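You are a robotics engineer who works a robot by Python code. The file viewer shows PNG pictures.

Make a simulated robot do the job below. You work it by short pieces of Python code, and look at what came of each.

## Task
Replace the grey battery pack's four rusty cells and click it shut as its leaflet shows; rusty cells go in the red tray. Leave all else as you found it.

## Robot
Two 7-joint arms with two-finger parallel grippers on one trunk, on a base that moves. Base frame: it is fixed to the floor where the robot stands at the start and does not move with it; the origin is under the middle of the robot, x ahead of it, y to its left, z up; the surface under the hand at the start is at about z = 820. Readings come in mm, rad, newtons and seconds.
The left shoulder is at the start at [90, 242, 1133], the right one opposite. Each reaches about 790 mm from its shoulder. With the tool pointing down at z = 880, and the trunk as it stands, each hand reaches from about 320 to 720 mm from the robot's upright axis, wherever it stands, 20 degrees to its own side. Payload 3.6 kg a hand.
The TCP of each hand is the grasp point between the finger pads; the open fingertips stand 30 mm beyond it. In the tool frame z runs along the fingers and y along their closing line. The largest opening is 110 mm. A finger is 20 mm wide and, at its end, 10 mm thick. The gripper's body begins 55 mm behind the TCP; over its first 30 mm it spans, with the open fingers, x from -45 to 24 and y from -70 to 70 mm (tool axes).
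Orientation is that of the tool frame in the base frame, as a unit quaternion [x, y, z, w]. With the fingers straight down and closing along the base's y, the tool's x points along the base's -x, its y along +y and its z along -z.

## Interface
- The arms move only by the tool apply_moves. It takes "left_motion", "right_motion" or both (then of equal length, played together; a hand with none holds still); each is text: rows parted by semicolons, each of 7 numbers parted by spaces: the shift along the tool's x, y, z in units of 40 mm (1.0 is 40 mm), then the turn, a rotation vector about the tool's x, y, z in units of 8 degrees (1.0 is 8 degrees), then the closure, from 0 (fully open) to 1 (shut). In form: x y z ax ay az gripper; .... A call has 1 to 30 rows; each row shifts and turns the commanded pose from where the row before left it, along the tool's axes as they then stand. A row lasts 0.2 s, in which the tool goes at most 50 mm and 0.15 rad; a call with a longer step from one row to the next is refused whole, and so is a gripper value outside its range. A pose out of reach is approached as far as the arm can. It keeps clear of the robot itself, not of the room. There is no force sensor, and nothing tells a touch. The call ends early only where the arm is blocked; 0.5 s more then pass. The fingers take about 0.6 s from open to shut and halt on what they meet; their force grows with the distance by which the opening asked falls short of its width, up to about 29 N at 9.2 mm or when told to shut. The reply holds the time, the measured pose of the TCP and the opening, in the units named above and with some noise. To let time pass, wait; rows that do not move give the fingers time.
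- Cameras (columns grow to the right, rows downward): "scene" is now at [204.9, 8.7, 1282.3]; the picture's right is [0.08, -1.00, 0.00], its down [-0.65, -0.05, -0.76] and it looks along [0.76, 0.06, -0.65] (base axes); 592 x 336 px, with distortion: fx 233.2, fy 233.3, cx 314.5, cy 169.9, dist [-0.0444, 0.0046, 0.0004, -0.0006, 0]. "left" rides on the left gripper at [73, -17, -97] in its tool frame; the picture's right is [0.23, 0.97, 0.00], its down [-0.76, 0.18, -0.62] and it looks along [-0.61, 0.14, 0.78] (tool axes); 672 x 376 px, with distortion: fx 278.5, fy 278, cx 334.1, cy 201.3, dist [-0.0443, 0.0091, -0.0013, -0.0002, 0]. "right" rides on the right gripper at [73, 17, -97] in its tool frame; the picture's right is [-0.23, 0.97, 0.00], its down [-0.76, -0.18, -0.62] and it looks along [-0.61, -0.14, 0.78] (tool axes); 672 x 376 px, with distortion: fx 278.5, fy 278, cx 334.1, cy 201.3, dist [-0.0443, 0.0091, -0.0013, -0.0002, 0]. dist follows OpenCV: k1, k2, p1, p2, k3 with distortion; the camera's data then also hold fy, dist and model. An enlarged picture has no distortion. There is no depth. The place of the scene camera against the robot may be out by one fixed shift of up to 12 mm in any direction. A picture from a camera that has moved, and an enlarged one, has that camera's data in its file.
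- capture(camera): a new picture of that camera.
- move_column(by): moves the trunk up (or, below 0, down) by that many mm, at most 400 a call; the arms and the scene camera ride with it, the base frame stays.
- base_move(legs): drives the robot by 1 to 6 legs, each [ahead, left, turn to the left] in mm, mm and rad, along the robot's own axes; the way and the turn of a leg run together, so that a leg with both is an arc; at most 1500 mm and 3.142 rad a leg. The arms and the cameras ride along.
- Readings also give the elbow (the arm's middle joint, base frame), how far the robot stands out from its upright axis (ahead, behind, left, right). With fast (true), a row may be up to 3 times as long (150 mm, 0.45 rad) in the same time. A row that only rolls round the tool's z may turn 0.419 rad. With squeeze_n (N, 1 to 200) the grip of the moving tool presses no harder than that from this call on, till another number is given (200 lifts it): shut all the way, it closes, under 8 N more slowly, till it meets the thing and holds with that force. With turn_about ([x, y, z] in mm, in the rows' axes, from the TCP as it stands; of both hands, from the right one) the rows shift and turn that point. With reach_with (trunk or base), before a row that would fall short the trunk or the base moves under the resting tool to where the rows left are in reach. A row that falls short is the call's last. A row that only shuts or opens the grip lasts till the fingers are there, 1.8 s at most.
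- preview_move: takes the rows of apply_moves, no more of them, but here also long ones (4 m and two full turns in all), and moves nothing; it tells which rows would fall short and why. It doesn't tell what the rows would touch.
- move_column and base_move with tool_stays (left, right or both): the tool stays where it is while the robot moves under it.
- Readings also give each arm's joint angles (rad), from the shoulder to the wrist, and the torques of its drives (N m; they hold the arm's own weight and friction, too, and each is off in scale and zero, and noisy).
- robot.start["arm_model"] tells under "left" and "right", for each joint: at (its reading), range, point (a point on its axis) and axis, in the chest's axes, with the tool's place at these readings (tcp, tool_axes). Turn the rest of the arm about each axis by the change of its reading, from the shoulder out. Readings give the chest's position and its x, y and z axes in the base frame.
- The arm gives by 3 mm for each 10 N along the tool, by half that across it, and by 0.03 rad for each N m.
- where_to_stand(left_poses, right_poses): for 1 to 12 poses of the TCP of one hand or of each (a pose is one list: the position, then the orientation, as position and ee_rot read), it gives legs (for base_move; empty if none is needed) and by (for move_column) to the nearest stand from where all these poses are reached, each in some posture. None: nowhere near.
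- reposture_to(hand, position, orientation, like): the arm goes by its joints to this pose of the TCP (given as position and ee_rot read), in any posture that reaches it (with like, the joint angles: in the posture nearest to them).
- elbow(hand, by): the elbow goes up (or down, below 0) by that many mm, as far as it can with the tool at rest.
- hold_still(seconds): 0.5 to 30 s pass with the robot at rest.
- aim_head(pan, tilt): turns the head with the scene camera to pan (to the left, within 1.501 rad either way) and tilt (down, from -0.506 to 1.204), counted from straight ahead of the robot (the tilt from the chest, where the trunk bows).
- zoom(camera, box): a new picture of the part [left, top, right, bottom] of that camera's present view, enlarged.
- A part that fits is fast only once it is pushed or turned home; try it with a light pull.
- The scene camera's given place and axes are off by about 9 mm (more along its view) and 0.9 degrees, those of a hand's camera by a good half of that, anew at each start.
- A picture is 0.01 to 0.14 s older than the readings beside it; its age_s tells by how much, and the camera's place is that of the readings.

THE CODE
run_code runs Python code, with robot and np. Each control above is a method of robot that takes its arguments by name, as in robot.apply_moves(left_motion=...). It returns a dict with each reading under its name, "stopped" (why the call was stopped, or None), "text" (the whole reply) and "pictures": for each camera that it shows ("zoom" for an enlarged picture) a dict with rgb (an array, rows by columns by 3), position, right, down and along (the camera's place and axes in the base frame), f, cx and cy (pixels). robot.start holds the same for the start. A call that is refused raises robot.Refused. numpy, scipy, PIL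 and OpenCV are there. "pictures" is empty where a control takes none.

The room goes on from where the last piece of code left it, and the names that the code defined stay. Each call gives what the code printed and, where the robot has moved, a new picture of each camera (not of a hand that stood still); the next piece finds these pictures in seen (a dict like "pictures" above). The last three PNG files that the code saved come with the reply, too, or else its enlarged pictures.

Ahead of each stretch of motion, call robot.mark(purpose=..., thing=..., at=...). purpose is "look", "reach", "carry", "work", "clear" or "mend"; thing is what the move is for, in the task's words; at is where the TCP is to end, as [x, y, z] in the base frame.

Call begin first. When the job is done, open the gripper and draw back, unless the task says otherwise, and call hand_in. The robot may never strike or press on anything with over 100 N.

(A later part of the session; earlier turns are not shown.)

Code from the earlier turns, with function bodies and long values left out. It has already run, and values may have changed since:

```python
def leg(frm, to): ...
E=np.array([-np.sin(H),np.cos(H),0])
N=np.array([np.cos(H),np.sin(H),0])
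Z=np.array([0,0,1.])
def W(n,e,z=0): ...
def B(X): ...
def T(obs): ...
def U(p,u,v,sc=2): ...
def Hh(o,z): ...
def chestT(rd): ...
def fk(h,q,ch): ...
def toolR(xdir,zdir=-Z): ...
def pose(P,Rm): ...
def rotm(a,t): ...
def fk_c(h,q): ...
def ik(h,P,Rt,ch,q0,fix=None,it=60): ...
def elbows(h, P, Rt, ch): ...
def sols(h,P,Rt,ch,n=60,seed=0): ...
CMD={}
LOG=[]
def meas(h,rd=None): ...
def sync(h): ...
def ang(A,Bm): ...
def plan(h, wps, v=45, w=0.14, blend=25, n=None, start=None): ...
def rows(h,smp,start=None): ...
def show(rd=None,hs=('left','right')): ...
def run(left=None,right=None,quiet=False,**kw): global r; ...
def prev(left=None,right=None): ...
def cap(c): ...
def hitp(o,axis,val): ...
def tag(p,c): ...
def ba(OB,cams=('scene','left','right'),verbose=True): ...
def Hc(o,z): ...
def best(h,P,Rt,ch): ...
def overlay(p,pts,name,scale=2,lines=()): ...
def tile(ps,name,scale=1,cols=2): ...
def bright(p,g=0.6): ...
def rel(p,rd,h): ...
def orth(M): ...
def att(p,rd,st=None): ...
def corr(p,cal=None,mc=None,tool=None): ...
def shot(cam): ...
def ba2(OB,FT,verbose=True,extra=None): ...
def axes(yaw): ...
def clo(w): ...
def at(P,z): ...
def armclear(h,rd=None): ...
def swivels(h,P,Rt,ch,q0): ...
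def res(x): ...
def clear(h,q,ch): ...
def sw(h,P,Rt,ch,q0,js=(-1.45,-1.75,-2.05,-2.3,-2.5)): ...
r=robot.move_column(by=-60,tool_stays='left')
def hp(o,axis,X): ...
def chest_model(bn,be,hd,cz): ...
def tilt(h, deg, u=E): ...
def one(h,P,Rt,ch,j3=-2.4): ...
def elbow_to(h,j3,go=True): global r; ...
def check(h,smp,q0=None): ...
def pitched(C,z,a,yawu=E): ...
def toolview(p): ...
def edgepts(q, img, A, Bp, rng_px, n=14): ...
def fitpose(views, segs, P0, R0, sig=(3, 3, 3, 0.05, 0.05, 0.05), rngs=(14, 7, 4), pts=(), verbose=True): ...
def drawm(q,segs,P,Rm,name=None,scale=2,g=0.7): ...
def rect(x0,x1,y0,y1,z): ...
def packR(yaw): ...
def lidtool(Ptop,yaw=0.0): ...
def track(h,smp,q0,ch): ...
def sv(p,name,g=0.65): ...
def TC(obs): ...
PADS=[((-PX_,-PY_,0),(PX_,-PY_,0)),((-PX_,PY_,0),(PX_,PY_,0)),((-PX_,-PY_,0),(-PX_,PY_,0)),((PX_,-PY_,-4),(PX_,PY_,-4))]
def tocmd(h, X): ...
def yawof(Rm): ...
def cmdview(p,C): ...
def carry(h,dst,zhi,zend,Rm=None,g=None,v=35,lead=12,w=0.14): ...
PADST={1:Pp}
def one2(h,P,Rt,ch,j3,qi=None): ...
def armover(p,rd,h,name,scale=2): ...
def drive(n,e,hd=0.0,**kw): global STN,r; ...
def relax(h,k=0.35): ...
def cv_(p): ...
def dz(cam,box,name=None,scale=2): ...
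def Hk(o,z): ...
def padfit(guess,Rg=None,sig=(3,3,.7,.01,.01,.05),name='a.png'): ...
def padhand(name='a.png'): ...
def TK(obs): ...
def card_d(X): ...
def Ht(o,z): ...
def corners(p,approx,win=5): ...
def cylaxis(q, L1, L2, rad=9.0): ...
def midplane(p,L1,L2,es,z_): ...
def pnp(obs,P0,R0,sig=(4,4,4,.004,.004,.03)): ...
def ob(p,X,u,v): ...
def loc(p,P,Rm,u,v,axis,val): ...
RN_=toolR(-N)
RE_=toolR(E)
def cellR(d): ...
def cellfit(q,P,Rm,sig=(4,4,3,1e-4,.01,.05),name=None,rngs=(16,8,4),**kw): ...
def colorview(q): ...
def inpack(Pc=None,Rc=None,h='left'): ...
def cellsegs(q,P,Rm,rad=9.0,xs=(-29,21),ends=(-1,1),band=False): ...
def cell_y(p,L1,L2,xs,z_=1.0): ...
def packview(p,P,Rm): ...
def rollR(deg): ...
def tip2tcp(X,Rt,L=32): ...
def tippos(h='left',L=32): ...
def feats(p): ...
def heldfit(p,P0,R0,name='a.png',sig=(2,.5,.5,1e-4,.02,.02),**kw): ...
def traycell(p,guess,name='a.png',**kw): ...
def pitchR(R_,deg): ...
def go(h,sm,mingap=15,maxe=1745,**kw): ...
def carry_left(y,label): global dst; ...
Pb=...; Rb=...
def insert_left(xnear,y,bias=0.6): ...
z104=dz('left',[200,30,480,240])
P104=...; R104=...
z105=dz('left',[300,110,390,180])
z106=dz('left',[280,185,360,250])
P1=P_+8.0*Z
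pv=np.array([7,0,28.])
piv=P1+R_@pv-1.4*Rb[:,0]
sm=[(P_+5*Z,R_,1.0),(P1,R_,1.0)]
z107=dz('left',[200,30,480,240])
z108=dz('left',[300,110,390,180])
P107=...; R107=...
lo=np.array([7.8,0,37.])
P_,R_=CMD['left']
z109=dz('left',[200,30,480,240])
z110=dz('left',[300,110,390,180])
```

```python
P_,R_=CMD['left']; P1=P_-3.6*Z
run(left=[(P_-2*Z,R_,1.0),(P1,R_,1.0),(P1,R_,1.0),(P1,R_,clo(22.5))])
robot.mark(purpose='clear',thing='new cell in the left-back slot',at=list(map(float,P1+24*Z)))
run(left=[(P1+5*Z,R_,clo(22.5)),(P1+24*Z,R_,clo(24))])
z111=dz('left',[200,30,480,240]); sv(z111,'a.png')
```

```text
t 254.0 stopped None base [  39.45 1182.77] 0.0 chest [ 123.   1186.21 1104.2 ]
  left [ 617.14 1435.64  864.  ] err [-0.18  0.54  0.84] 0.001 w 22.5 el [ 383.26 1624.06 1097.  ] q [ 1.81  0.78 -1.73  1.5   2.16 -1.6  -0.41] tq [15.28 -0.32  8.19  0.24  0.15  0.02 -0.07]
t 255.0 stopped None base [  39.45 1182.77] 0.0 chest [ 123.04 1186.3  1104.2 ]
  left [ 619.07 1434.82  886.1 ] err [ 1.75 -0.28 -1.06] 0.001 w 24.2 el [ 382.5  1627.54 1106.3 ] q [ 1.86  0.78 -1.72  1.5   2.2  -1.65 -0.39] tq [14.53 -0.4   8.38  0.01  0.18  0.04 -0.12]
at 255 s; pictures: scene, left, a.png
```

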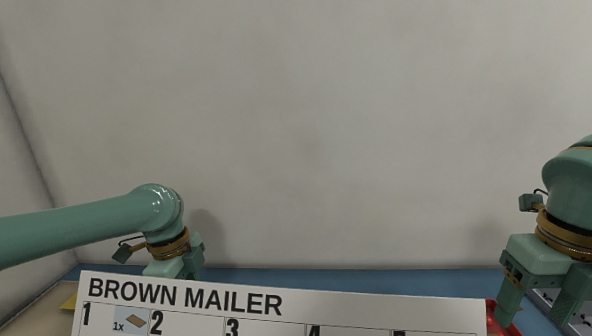

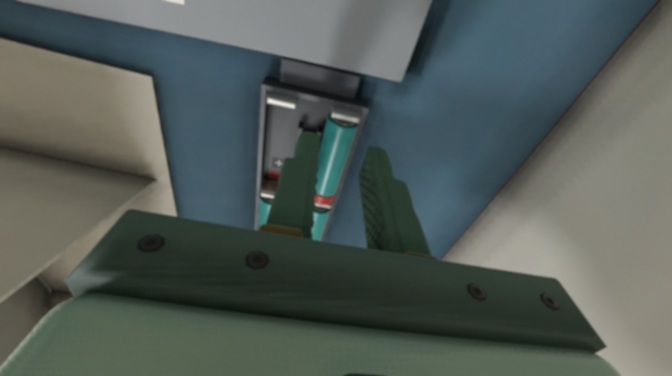

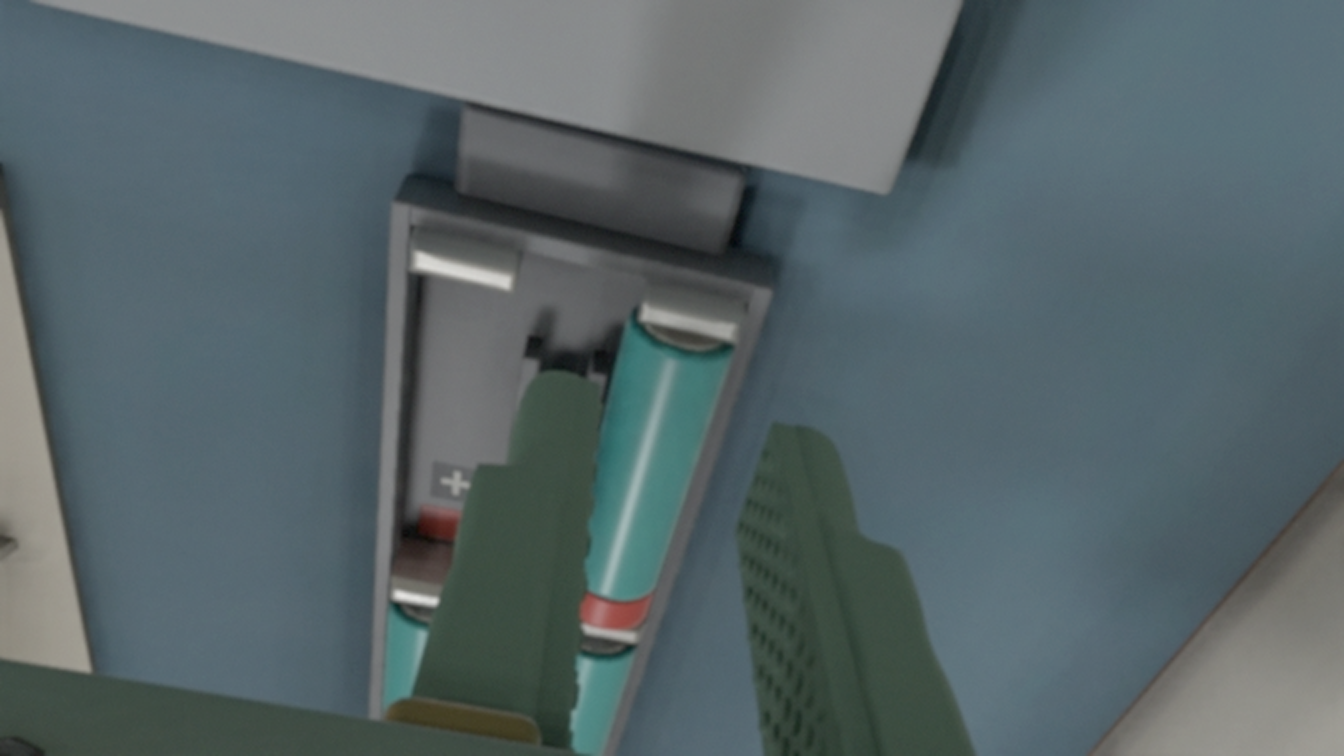

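```python
P_,R_=CMD['left']; hv=W(410.5,1679.5,880)
robot.mark(purpose='reach',thing='new cell',at=list(map(float,at(hv,861.5))))
Rh_=toolR(np.cos(.8)*E-np.sin(.8)*N)
sm=plan('left',[(W(605,1460,920),RE_,clo(24)),(W(530,1590,925),Rh_),(at(hv,912)+8*N-6*E,RN_),(hv,RN_,clo(24))],v=42,blend=28)
go('left',sm)
z112=dz('left',[200,30,480,240]); sv(z112,'a.png')
```

```text
rows 15 gap 80 elbow e 1741
t 258.5 stopped None base [  39.45 1182.77] 0.0 chest [ 123.   1185.99 1102.4 ]
  left [ 411.14 1678.45  881.  ] err [ 0.64 -1.05  1.  ] 0.005 w 24.2 el [ 128.73 1739.04 1081.5 ] q [ 2.15  1.72 -1.96  2.02  2.1  -1.88  0.92] tq [ 4.15 -4.49  7.73  0.59 -0.02  0.01 -0.12]
clear 198
at 258 s; pictures: scene, left, a.png
```

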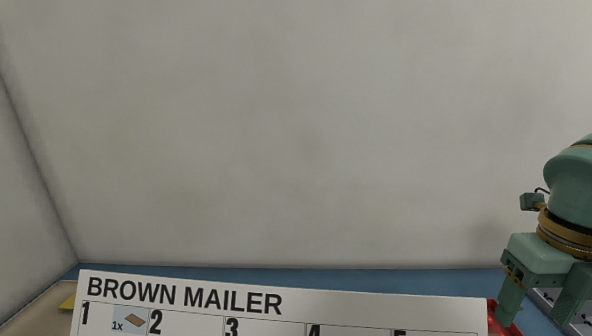

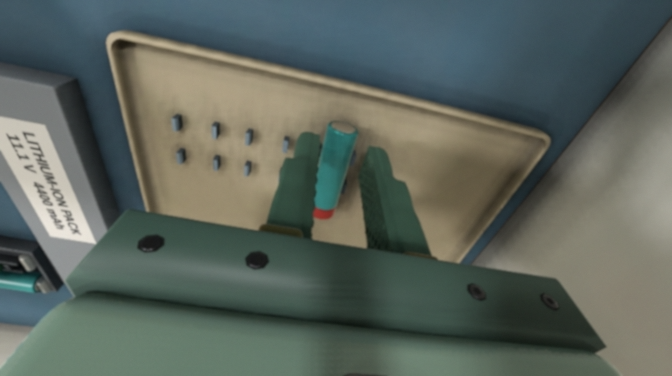

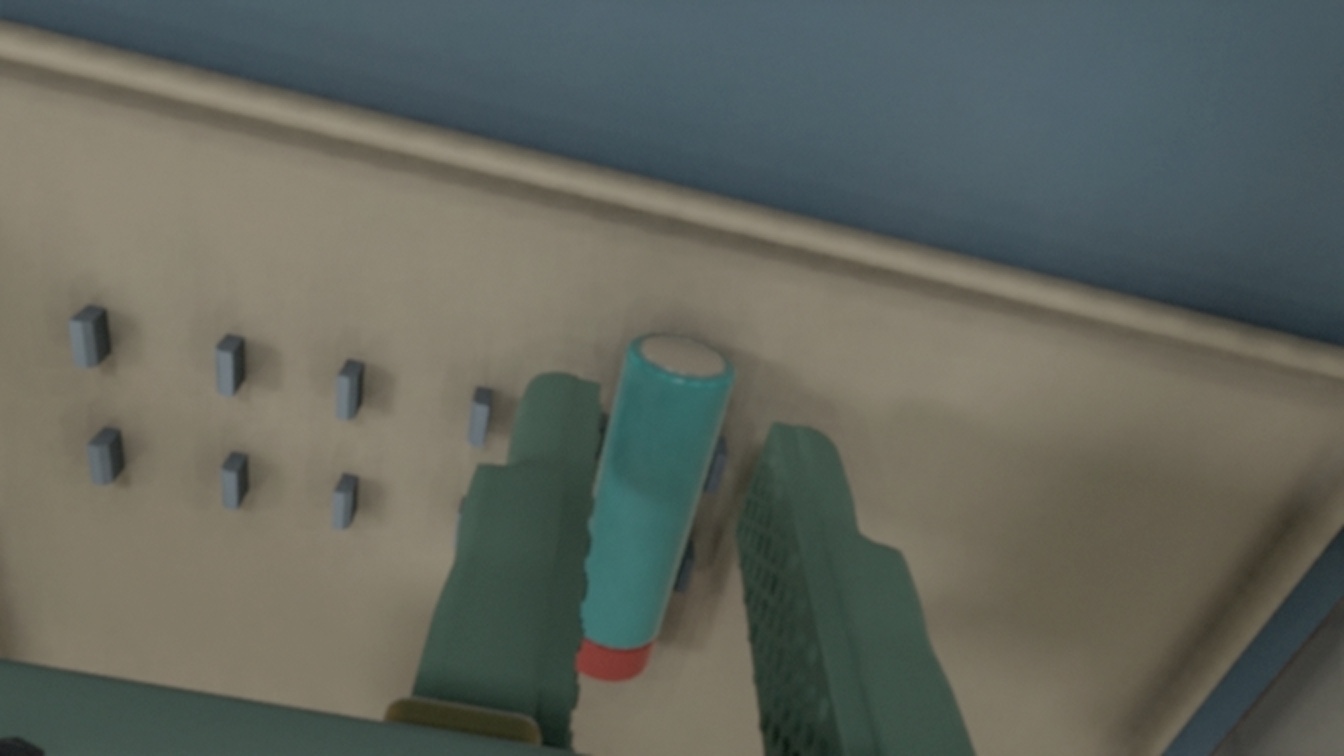

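```python
a=Hk(U(z112,682,355),830.2); b=Hk(U(z112,612,680),838.5); print(a,b,b[0]-a[0])
gp=W(a[0]+7.3,a[1]+.1,861.0); Rg=CMD['left'][1]
run(left=plan('left',[(at(gp,870),Rg),(gp,Rg)],v=9,blend=3)+[(gp,Rg,clo(24)),(gp,Rg,1.0)],squeeze_n=22)
z113=dz('left',[200,30,480,240]); sv(z113,'b.png')
if 16.9<r['left_gripper_width']<18.5 and meas('left',r)[0][2]<862.7:
    Pb,Rb=P107,R107
    carry_left(17.3,'new cell into the left-front slot')
    z114=dz('left',[200,30,480,240]); sv(z114,'a.png')
```

```text
[ 402.21 1679.42  830.2 ] [ 465.92 1681.73  838.5 ] 63.70822703145711
t 260.2 stopped None base [  39.45 1182.77] 0.0 chest [ 120.09 1186.4  1105.7 ]
  left [ 407.7  1678.67  861.6 ] err [-1.81 -0.85  0.6 ] 0.003 w 17.1 el [ 128.56 1741.68 1084.8 ] q [ 2.08  1.71 -1.98  2.01  2.02 -1.76  0.86] tq [ 4.45 -2.86  8.29  1.26  0.13 -0.06 -0.08]
rows 16 gap 51 elbow e 1741
t 263.8 stopped None base [  39.45 1182.77] 0.0 chest [ 119.59 1186.75 1108.1 ]
  left [ 583.33 1431.9   884.  ] err [0.42 0.33 2.  ] 0.004 w 17.1 el [ 376.18 1632.16 1114.5 ] q [ 1.86  0.81 -1.75  1.68  2.12 -1.72 -0.19] tq [13.63  0.34  8.7   0.36 -0.04  0.05 -0.16]
clear 52
at 264 s; pictures: scene, left, b.png, a.png
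```

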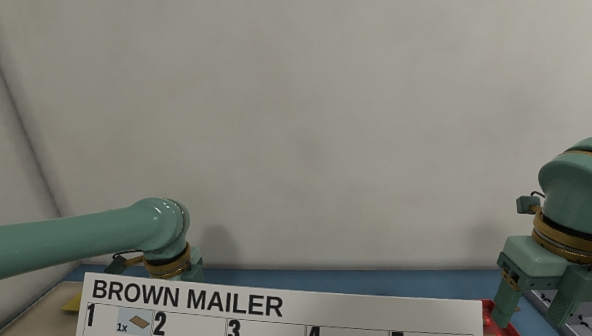

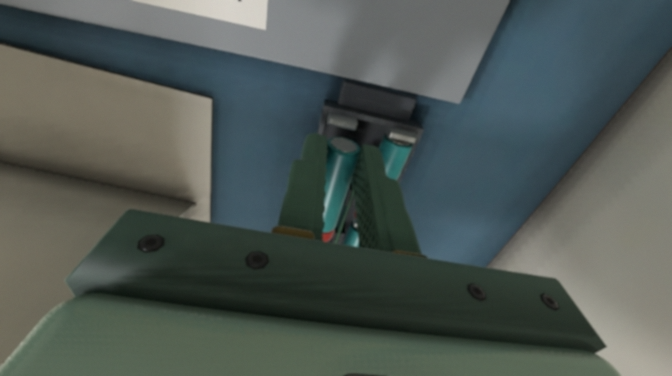

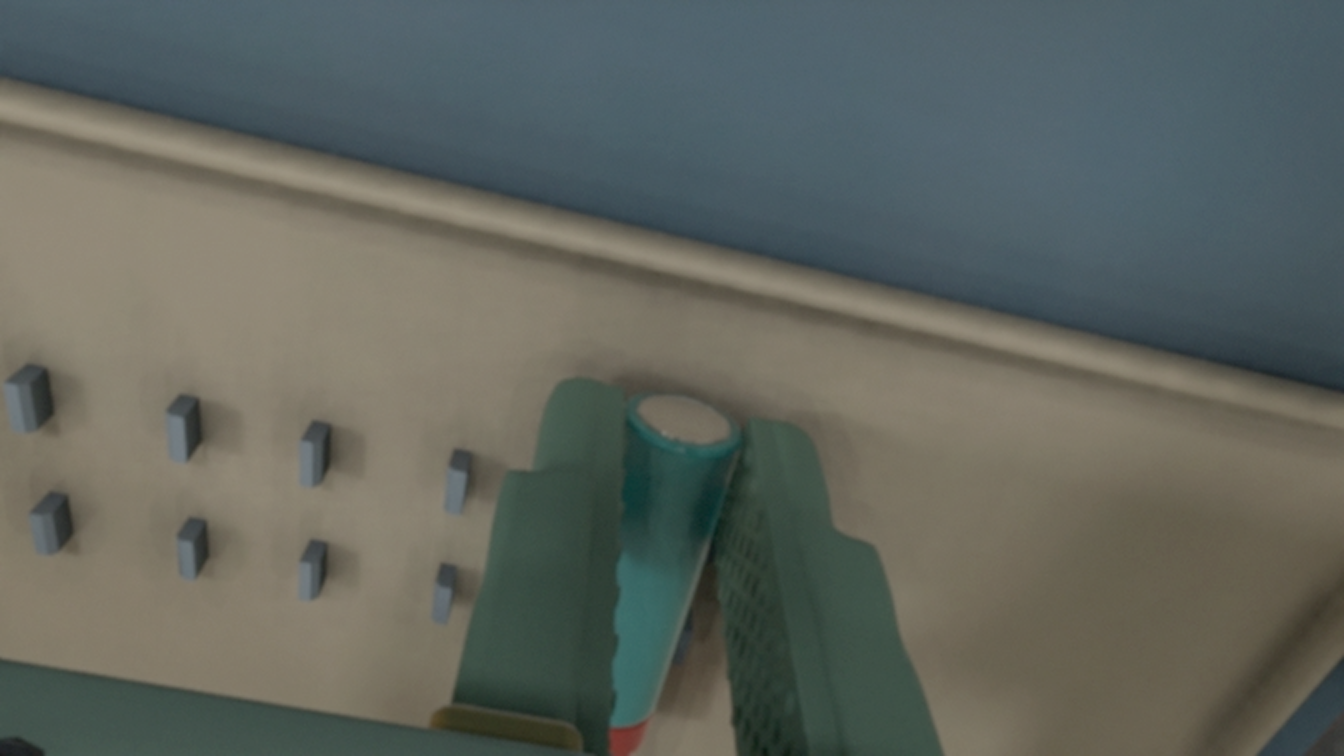

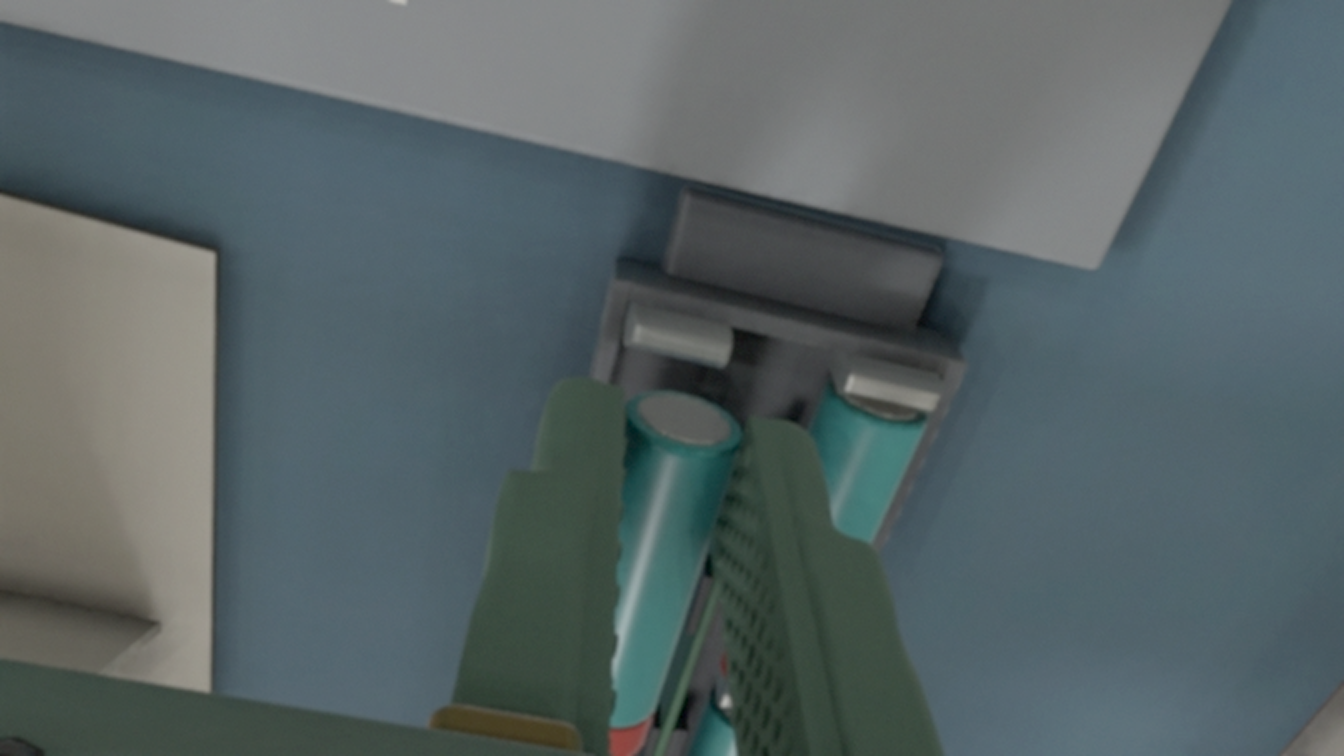

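```python
Pb,Rb=pnp([ob(z114,(108.4,25.2,5),627,337),ob(z114,(108.4,10.3,5),726,358),ob(z114,(108.4,-10.3,5),848,383),ob(z114,(108.4,-25.2,5),936,401),ob(z114,(113.9,29.7,0),613,278),ob(z114,(113.9,-29.7,0),967,364)],Pb,Rb,sig=(4,4,4,.003,.003,.005))
print('tips',tippos(),Ht(U(z114,684,420),30.5))
R1=CMD['left'][1]; tg=tip2tcp((104.7-6.7,17.2,13.5),R1); print(B(tg-CMD['left'][0]))
go('left',[(tg,R1,1.0)])
z115=dz('left',[200,30,480,240]); sv(z115,'a.png'); z116=dz('left',[300,100,440,180]); sv(z116,'b.png')
```

```text
pnp [ 598.25 1334.12  830.77] yaw 0.61 tilt [ 0.03 -0.01] res [ 2.6 -1.4 -0.6 -1.5  0.3 -0.1 -0.3  0.7 -0.5  1.9  0.2  0.2]
tips [97.22 16.36 19.59] [ 6.59  0.13 30.5 ]
[-0.82  0.77 -6.09]
rows 1 gap 52 elbow e 1632
t 264.5 stopped None base [  39.45 1182.77] 0.0 chest [ 119.59 1186.75 1108.1 ]
  left [ 582.96 1432.97  878.  ] err [0.87 0.63 2.09] 0.005 w 17.1 el [ 376.67 1632.25 1109.6 ] q [ 1.84  0.81 -1.75  1.68  2.1  -1.71 -0.2 ] tq [13.78 -0.25  8.68  0.08  0.01  0.06 -0.15]
clear 53
at 264 s; pictures: scene, left, a.png, b.png
```

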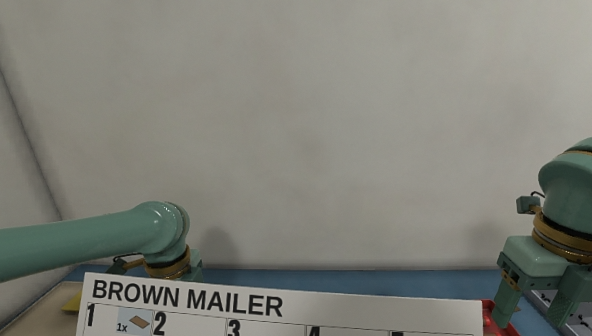

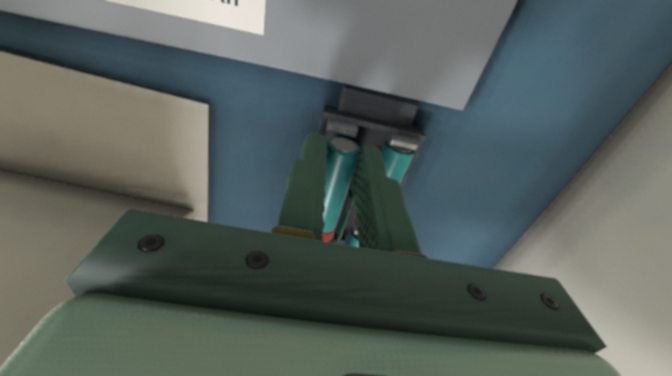

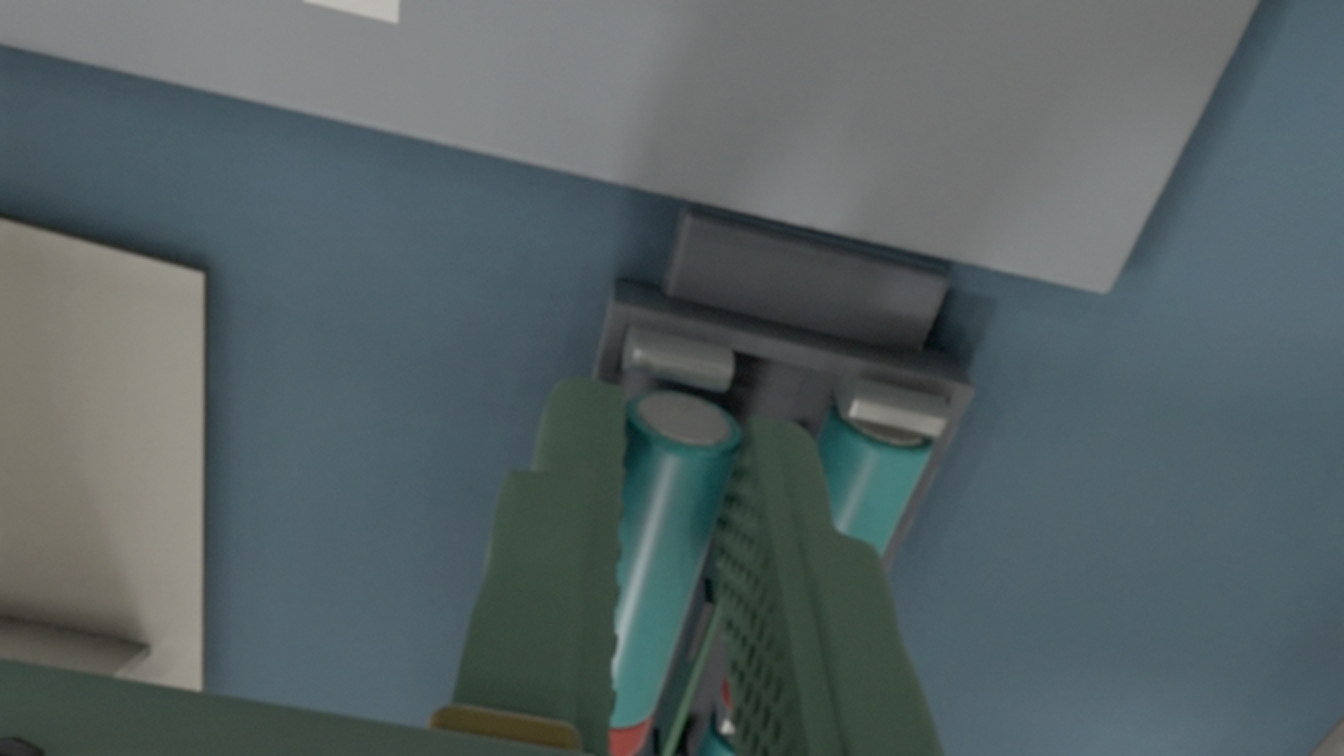

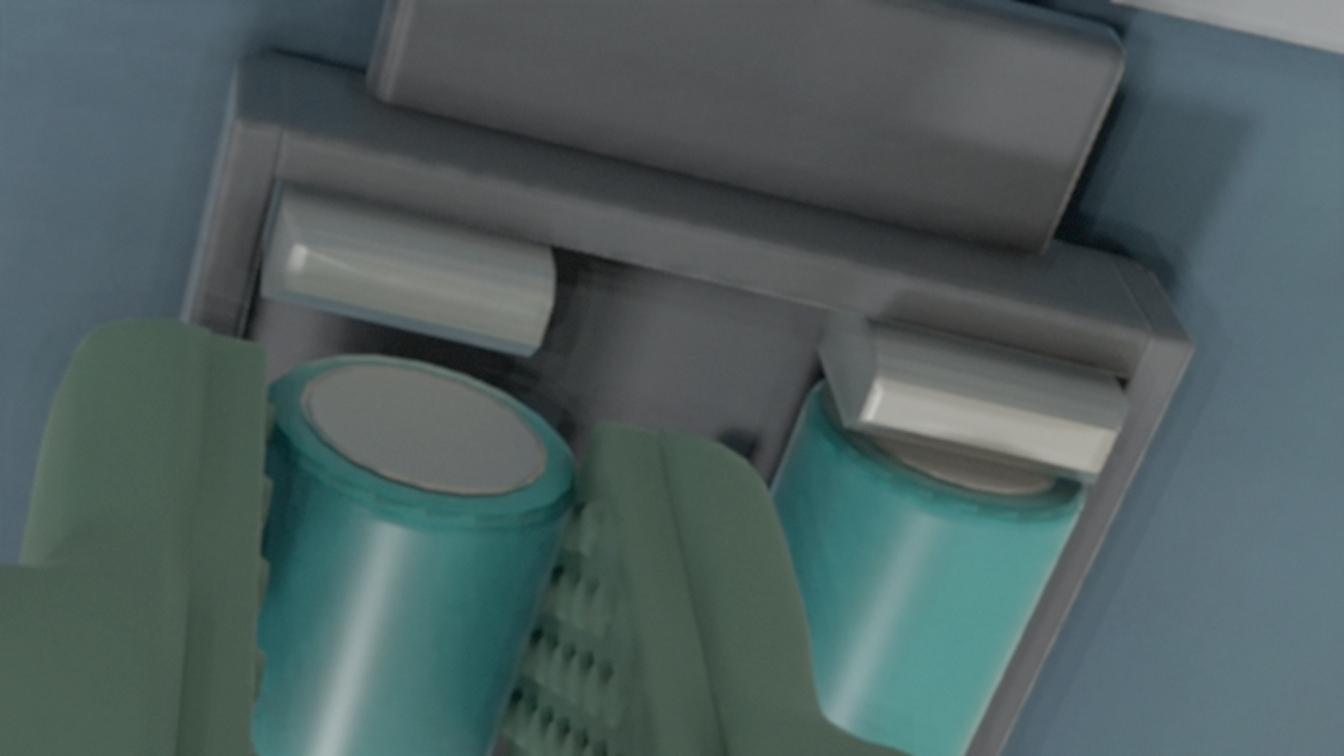

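```python
Pb,Rb=pnp([ob(z116,(108.4,25.2,5),292,268),ob(z116,(108.4,10.3,5),537,322),ob(z116,(108.4,-10.3,5),870,403),ob(z116,(108.4,-25.2,5),1108,450),ob(z116,(113.9,29.7,0),232,122),ob(z116,(113.9,-29.7,0),1193,345)],Pb,Rb,sig=(2,2,2,.002,.002,.004))
print('tips',tippos())
P_,R_=CMD['left']
for zt in (30,31):
    X=Ht(U(z116,424,428),zt); print(zt,'held end',Rb.T@(P_+R_@X-Pb),'disc top',Rb.T@(P_+R_@Ht(U(z116,440,492),zt-7)-Pb))
for z_ in (7.0,7.5,8.5): print('seated disc top',loc(z116,Pb,Rb,985,493,2,z_))
```

```text
pnp [ 597.68 1333.45  830.23] yaw 0.69 tilt [ 0. -0.] res [-2.5 -0.7  0.2  0.3  1.2 -2.9 -0.7 -0.2  0.2  1.5  0.2  0.7]
tips [98.65 16.78 14.03]
30 held end [105.68  16.73  16.06] disc top [105.62  16.05  23.06]
31 held end [105.2   16.57  15.06] disc top [105.12  15.88  22.06]
seated disc top [104.91 -18.4    7.  ]
seated disc top [105.13 -18.21   7.5 ]
seated disc top [105.59 -17.81   8.5 ]
at 264 s; pictures: none, as the robot has not moved
```

```python
P_,R_=CMD['left']; P1=P_+Rb@np.array([-0.9,0.4,0])
go('left',[(P1-1.5*Z,R_,1.0),(P1-4*Z,R_,1.0),(P1-6.5*Z,R_,1.0)])
z117=dz('left',[200,30,480,240]); sv(z117,'a.png'); z118=dz('left',[300,100,440,180]); sv(z118,'b.png')
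```

```text
rows 3 gap 51 elbow e 1632
t 265.5 stopped None base [  39.45 1182.77] 0.0 chest [ 119.68 1186.93 1108.  ]
  left [ 582.13 1431.48  872.5 ] err [0.45 0.04 3.09] 0.005 w 17.1 el [ 377.84 1628.69 1107.1 ] q [ 1.83  0.81 -1.75  1.68  2.09 -1.69 -0.19] tq [14.24 -0.69  8.45  0.74  0.11  0.1  -0.09]
clear 53
at 265 s; pictures: scene, left, a.png, b.png
```

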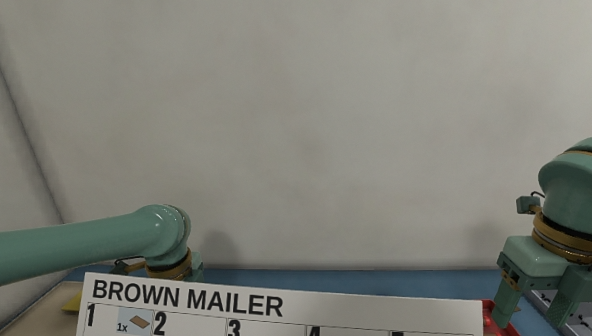

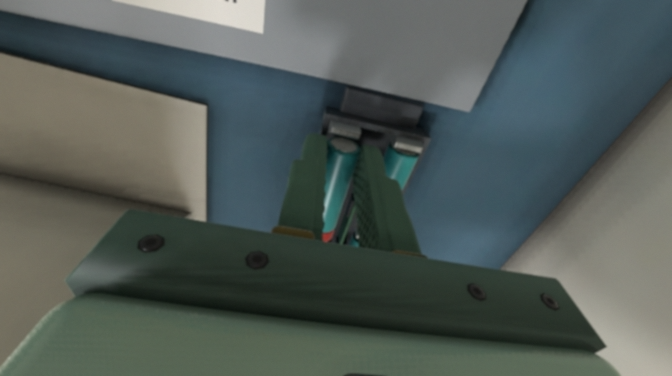

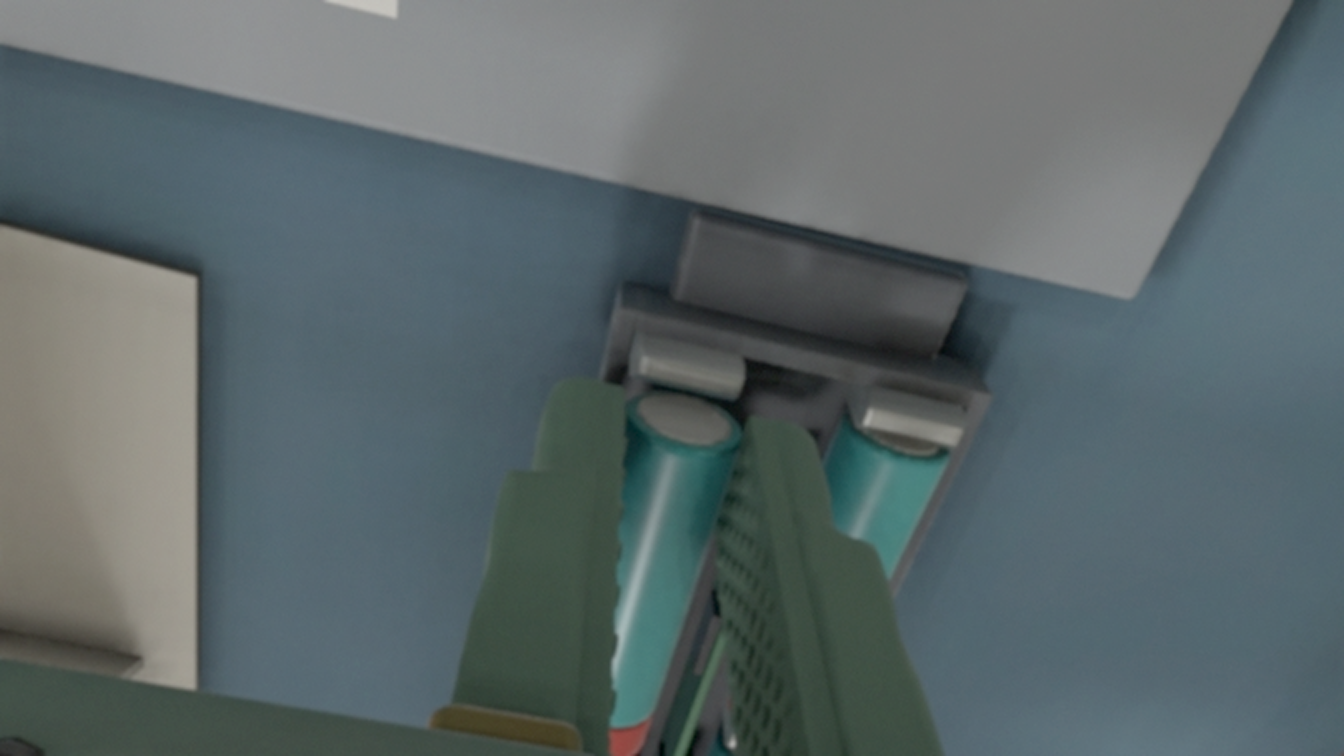

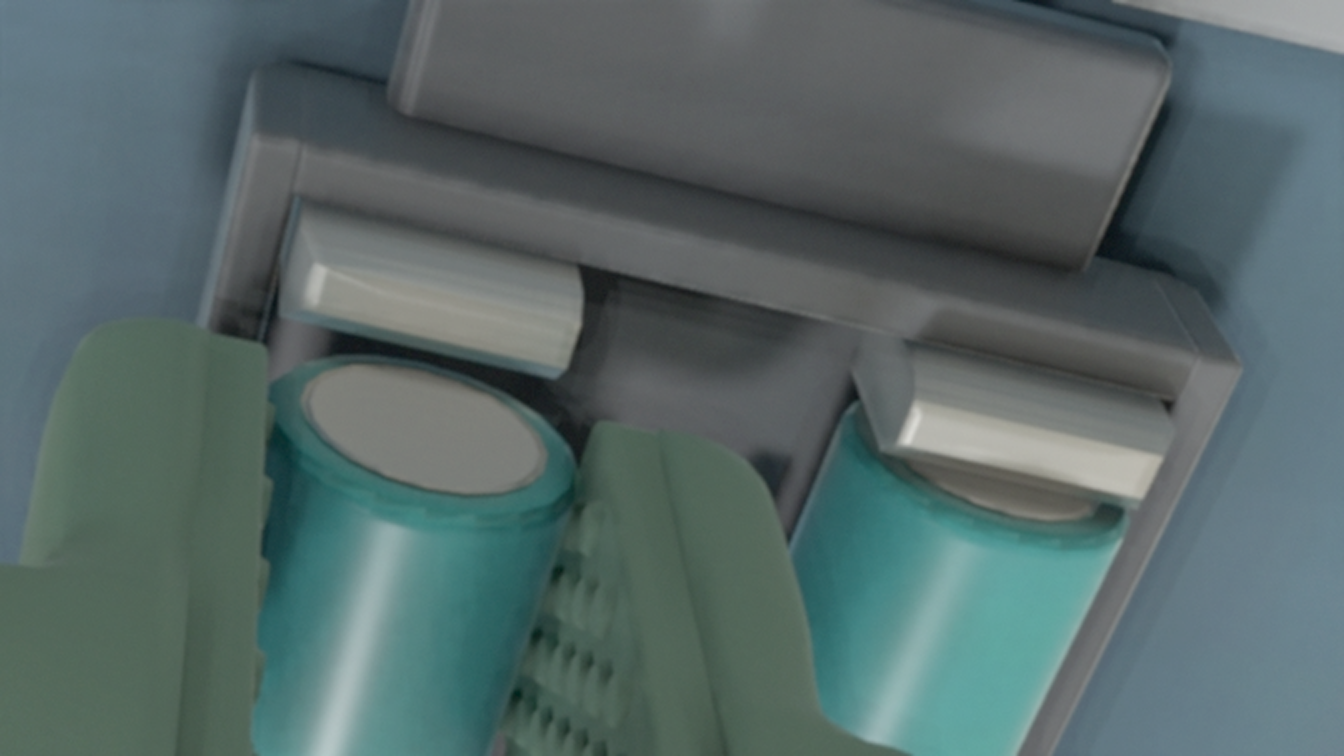

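```python
Pb,Rb=pnp([ob(z118,(108.4,25.2,5),310,287),ob(z118,(108.4,10.3,5),563,345),ob(z118,(108.4,-10.3,5),906,426),ob(z118,(108.4,-25.2,5),1152,476),ob(z118,(113.9,29.7,0),250,134),ob(z118,(113.9,-29.7,0),1241,367)],Pb,Rb,sig=(2,2,2,.002,.002,.004))
print('tips',tippos())
P_,R_=CMD['left']
for zt in (30,31):
    X=Ht(U(z118,424,428),zt); print(zt,'held end',Rb.T@(P_+R_@X-Pb))
for z_ in (7.0,7.5): print('seated disc top',loc(z118,Pb,Rb,1025,521,2,z_))
```

```text
pnp [ 597.95 1333.91  829.13] yaw 0.78 tilt [-0.01 -0.01] res [-2.  -0.3  0.9 -0.3  2.  -2.1 -0.3 -0.1 -0.1  2.9 -0.1  1.1]
tips [97.27 17.6   8.63]
30 held end [104.3   17.56  10.65]
31 held end [103.82  17.41   9.65]
seated disc top [104.87 -18.37   7.  ]
seated disc top [105.1  -18.16   7.5 ]
at 265 s; pictures: none, as the robot has not moved
```

```python
P_,R_=CMD['left']; P1=P_+Rb@np.array([0.5,-0.2,0])
go('left',[(P1-2*Z,R_,1.0),(P1-4.6*Z,R_,1.0),(P1-7.2*Z,R_,1.0)])
z119=dz('left',[200,30,480,240]); sv(z119,'a.png')
```

```text
rows 3 gap 53 elbow e 1632
t 266.4 stopped None base [  39.45 1182.77] 0.0 chest [ 119.86 1186.84 1108.  ]
  left [ 583.45 1432.84  863.4 ] err [1.57 0.9  1.19] 0.002 w 17.1 el [ 379.08 1629.42 1102.  ] q [ 1.81  0.8  -1.75  1.67  2.07 -1.68 -0.2 ] tq [14.25  0.63  8.64  0.78 -0.05  0.16 -0.13]
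clear 55
at 266 s; pictures: scene, left, a.png
```

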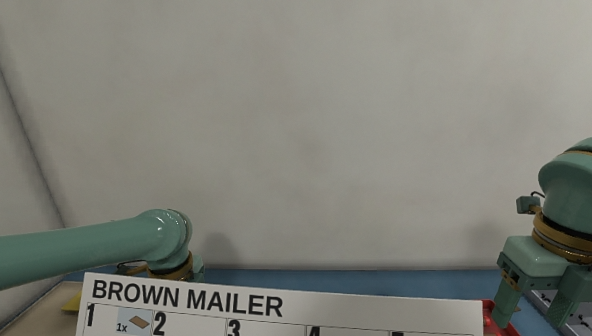

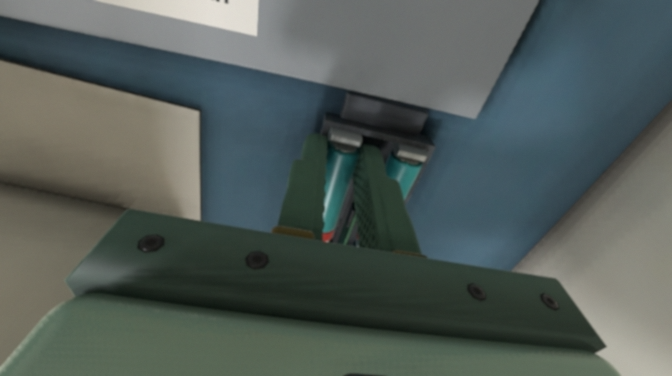

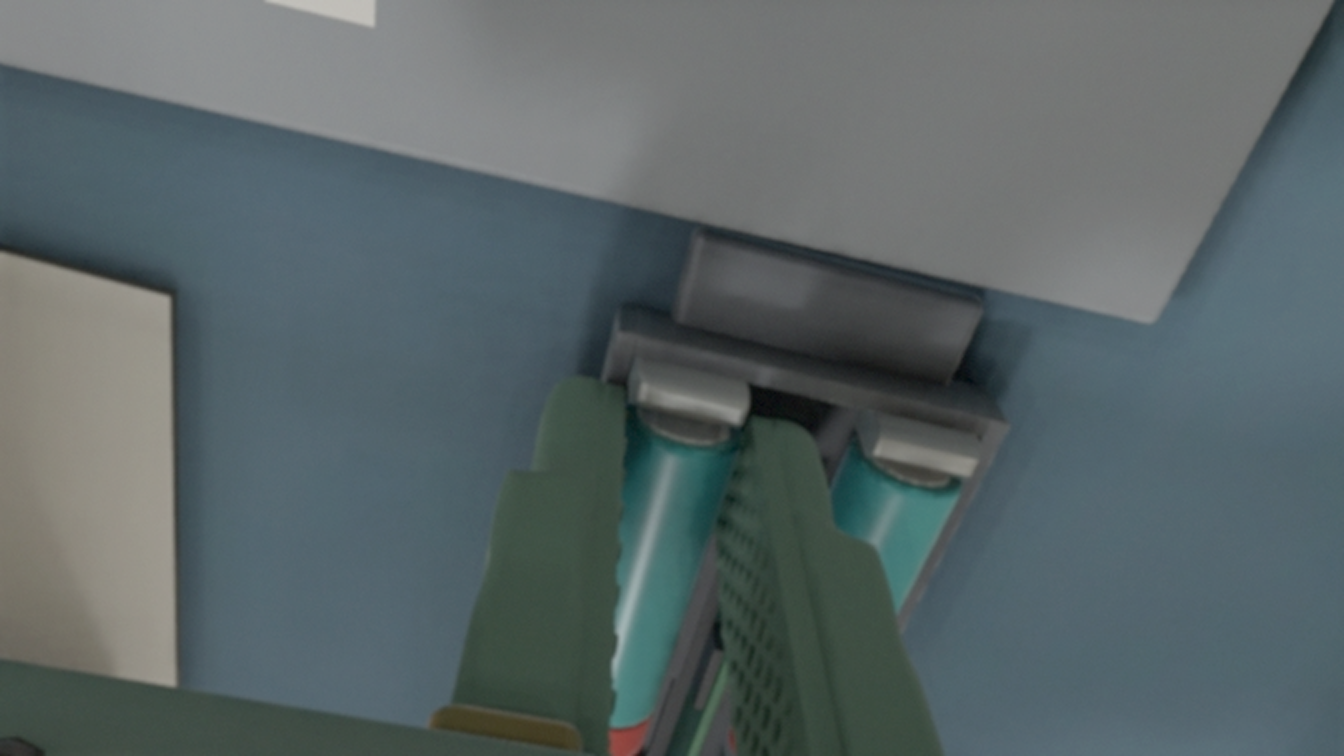

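```python
P_,R_=CMD['left']
robot.mark(purpose='clear',thing='new cell in the left-front slot',at=list(map(float,P_+40*Z)))
run(left=[(P_,R_,clo(22.5)),(P_+5*Z,R_,clo(22.5)),(P_+22*Z,R_,clo(24)),(P_+45*Z+15*N+10*E,R_,clo(45))])
z120=dz('left',[200,30,480,240]); sv(z120,'a.png')
for rd in LOG:
    for h in ('left','right'):
        try:
            P,Rm=meas(h,rd); w_=rd[h+'_gripper_width']
            if 40<w_<54 and rd['time_s']<180: print(rd['time_s'],h,B(P),w_,np.round(B(Rm[:,0]),2))
        except Exception as ex: pass
print(PADST); print(PADS)
```

```text
t 268.1 stopped None base [  39.45 1182.77] 0.0 chest [ 119.68 1186.71 1108.  ]
  left [ 598.59 1441.18  909.1 ] err [ 1.72 -0.77  1.89] 0.002 w 45.4 el [ 376.86 1628.5  1125.2 ] q [ 1.9   0.79 -1.73  1.61  2.19 -1.79 -0.22] tq [14.22 -0.77  8.05  0.42 -0.06  0.06 -0.05]
76.6 right [ 594.35 1130.82  984.3 ] 44.1 [ 0.01 -1.    0.  ]
79.8 right [ 594.21 1131.67  983.8 ] 44.1 [ 0. -1.  0.]
81.3 right [ 593.98 1131.66  983.9 ] 44.1 [ 0.01 -1.    0.  ]
81.9 right [ 594.21 1131.44  983.8 ] 44.1 [ 0.01 -1.    0.  ]
85.3 right [ 594.34 1131.49  983.8 ] 44.1 [ 0.01 -1.    0.  ]
87.8 left [ 595.03 1405.13  867.  ] 50.4 [-0.  1.  0.]
87.8 right [ 594.34 1131.49  983.8 ] 44.1 [ 0.01 -1.    0.  ]
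88.5 left [ 595.86 1403.39  880.8 ] 50.4 [-0.01  1.    0.  ]
88.5 right [ 594.3 1131.4  983.8] 44.1 [ 0.01 -1.    0.  ]
89.7 left [ 596.08 1403.62  880.7 ] 50.4 [-0.01  1.    0.  ]
89.7 right [ 594.43 1131.67  984.1 ] 44.1 [ 0.01 -1.    0.  ]
91.8 left [ 627.73 1596.39  867.6 ] 50.4 [-0.01  1.    0.  ]
91.8 right [ 593.9  1131.04  984.6 ] 44.1 [ 0.01 -1.    0.  ]
93.1 right [ 594.44 1131.    984.1 ] 44.1 [ 0.01 -1.    0.  ]
94.1 right [ 594.4  1130.91  984.1 ] 44.1 [ 0.01 -1.    0.  ]
95.5 right [ 595.62 1053.33  984.2 ] 44.1 [ 0.01 -1.    0.  ]
97.2 right [ 595.9  1055.75  983.7 ] 44.1 [ 0.01 -1.    0.  ]
99.6 left [ 594.26 1329.17  869.3 ] 50.5 [0. 1. 0.]
99.6 right [ 595.81 1055.79  983.7 ] 44.1 [ 0.01 -1.    0.  ]
102.6 left [ 630.48 1646.38  870.3 ] 50.5 [0. 1. 0.]
102.6 right [ 595.76 1055.92  983.8 ] 44.1 [ 0.01 -1.    0.  ]
103.7 right [ 595.99 1055.93  983.6 ] 44.1 [ 0.01 -1.    0.  ]
106.6 right [ 595.85 1055.88  983.7 ] 44.1 [ 0.01 -1.    0.  ]
108.8 left [ 593.47 1269.46  874.7 ] 50.4 [ 0.01  0.98 -0.21]
108.8 right [ 595.9  1055.75  983.6 ] 44.1 [ 0.01 -1.    0.  ]
112.2 left [ 625.7 1705.8  870.7] 50.4 [ 0.01  1.   -0.  ]
112.2 right [ 595.85 1055.88  983.8 ] 44.1 [ 0.01 -1.    0.  ]
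113.5 right [ 595.81 1055.79  983.8 ] 44.1 [ 0.01 -1.    0.  ]
116.0 right [ 596.03 1055.79  983.4 ] 44.1 [ 0.01 -1.    0.01]
117.8 right [ 594.62 1183.46  983.  ] 44.1 [-0.01 -1.    0.  ]
{1: array([1705.9 ,  126.68,  833.75]), 2: array([1755.07,  155.47,  833.41]), 3: array([1806.63,  179.9 ,  834.94])}
[((-21.7, -25.4, 0), (21.7, -25.4, 0)), ((-21.7, 25.4, 0), (21.7, 25.4, 0)), ((-21.7, -25.4, 0), (-21.7, 25.4, 0)), ((21.7, -25.4, -4), (21.7, 25.4, -4))]
at 268 s; pictures: scene, left, a.png
```

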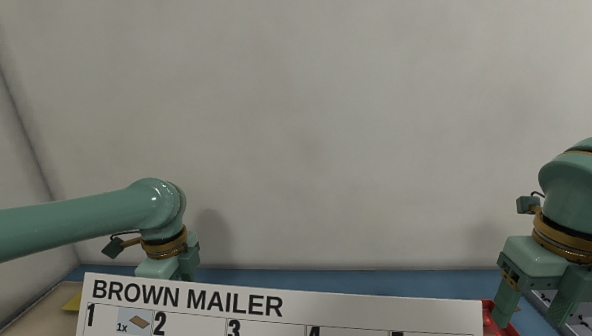

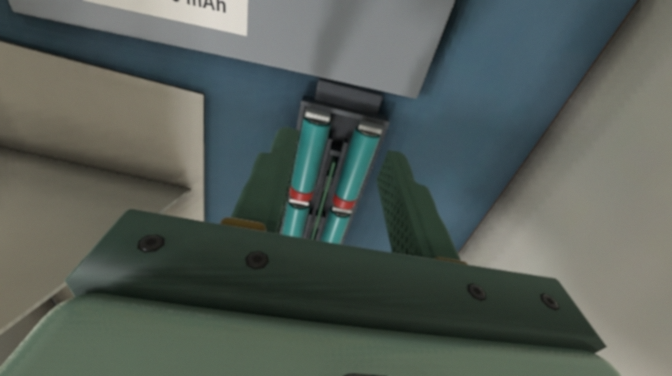

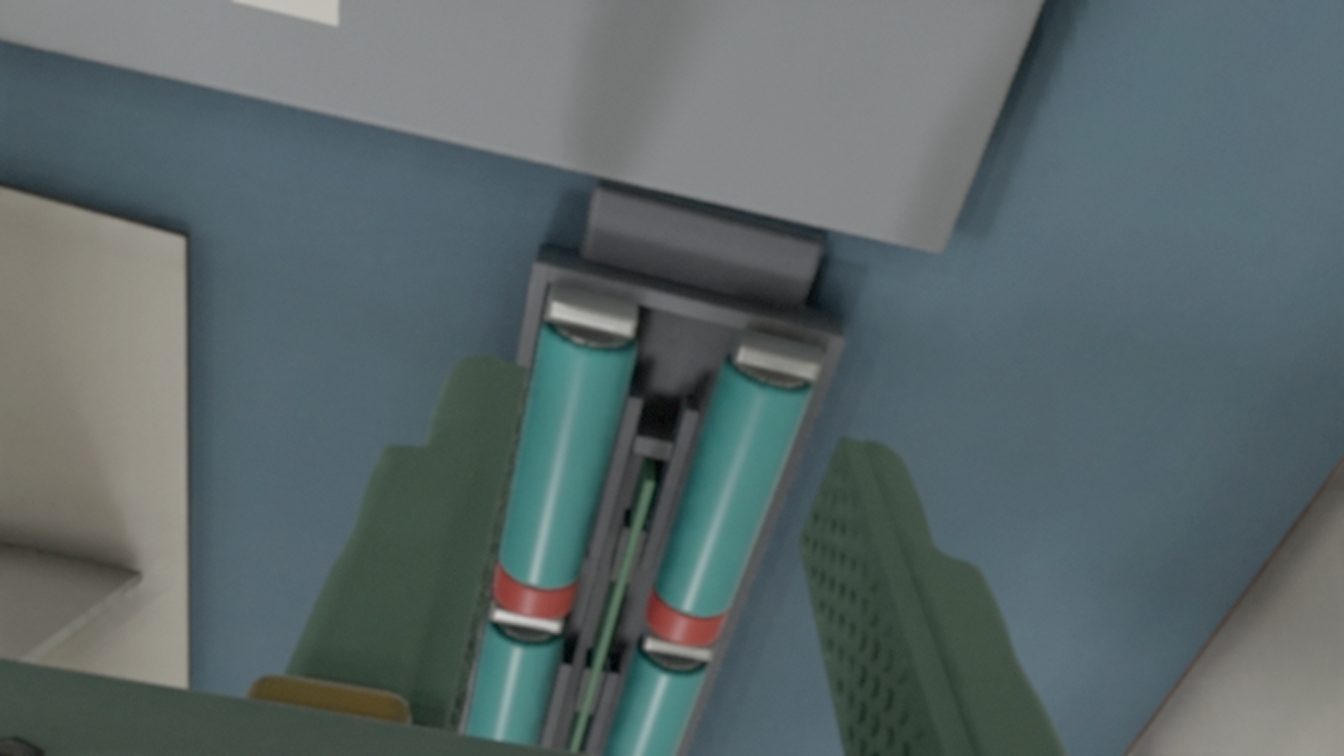

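```python
Pb,Rb=pnp([ob(z120,(108.4,25.2,5),549,310),ob(z120,(108.4,10.3,5),635,328),ob(z120,(108.4,-10.3,5),739,352),ob(z120,(108.4,-25.2,5),818,369),ob(z120,(113.9,29.7,0),534,263),ob(z120,(113.9,-29.7,0),847,339),ob(z120,(36.2,25.2,5),493,616),ob(z120,(36.2,10.3,5),561,628),ob(z120,(36.2,-10.3,5),644,645),ob(z120,(36.2,-25.2,5),710,657)],Pb,Rb,sig=(4,4,4,.003,.003,.01))
def reach_pad(i,via=()):
    hv=at(PADST[i],878)
    robot.mark(purpose='reach',thing='yellow pad',at=list(map(float,at(hv,859))))
    sm=plan('left',list(via)+[(at(hv,908)-12*E,RE_,clo(62)),(hv,RE_,clo(62))],v=42,blend=22)
    go('left',sm)
    return padfit(at(PADST[i],833),sig=(3,3,1.5,.01,.01,.05))
Pp,Rp=reach_pad(1)
```

```text
pnp [ 597.73 1335.45  829.97] yaw 1.2 tilt [ 0.02 -0.04] res [ 1.  -0.9 -1.6 -0.4  0.7  0.5 -0.6  1.  -0.1 -0.1 -0.6 -0.2  0.3  0.1 -0.8  0.2  2.   0.1  0.3 -0.1]
rows 6 gap 75 elbow e 1660
t 269.7 stopped None base [  39.45 1182.77] 0.0 chest [ 120.81 1186.05 1106.4 ]
  left [ 630.19 1592.98  879.6 ] err [0.98 2.3  1.6 ] 0.004 w 62.6 el [ 348.34 1661.41 1098.8 ] q [ 1.8   0.93 -1.69  1.27  2.15 -1.76 -0.69] tq [14.11  0.53  7.8   0.66 -0.03  0.06 -0.09]
clear 166
fit n 56 med 0.2 dx [-2.43  1.62 -0.58] deg [-0.31 -2.11  0.35]
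pad [ 627.59 1588.24  832.42] yaw -0.36 pitch 2.1
at 270 s; pictures: scene, left, a.png
```

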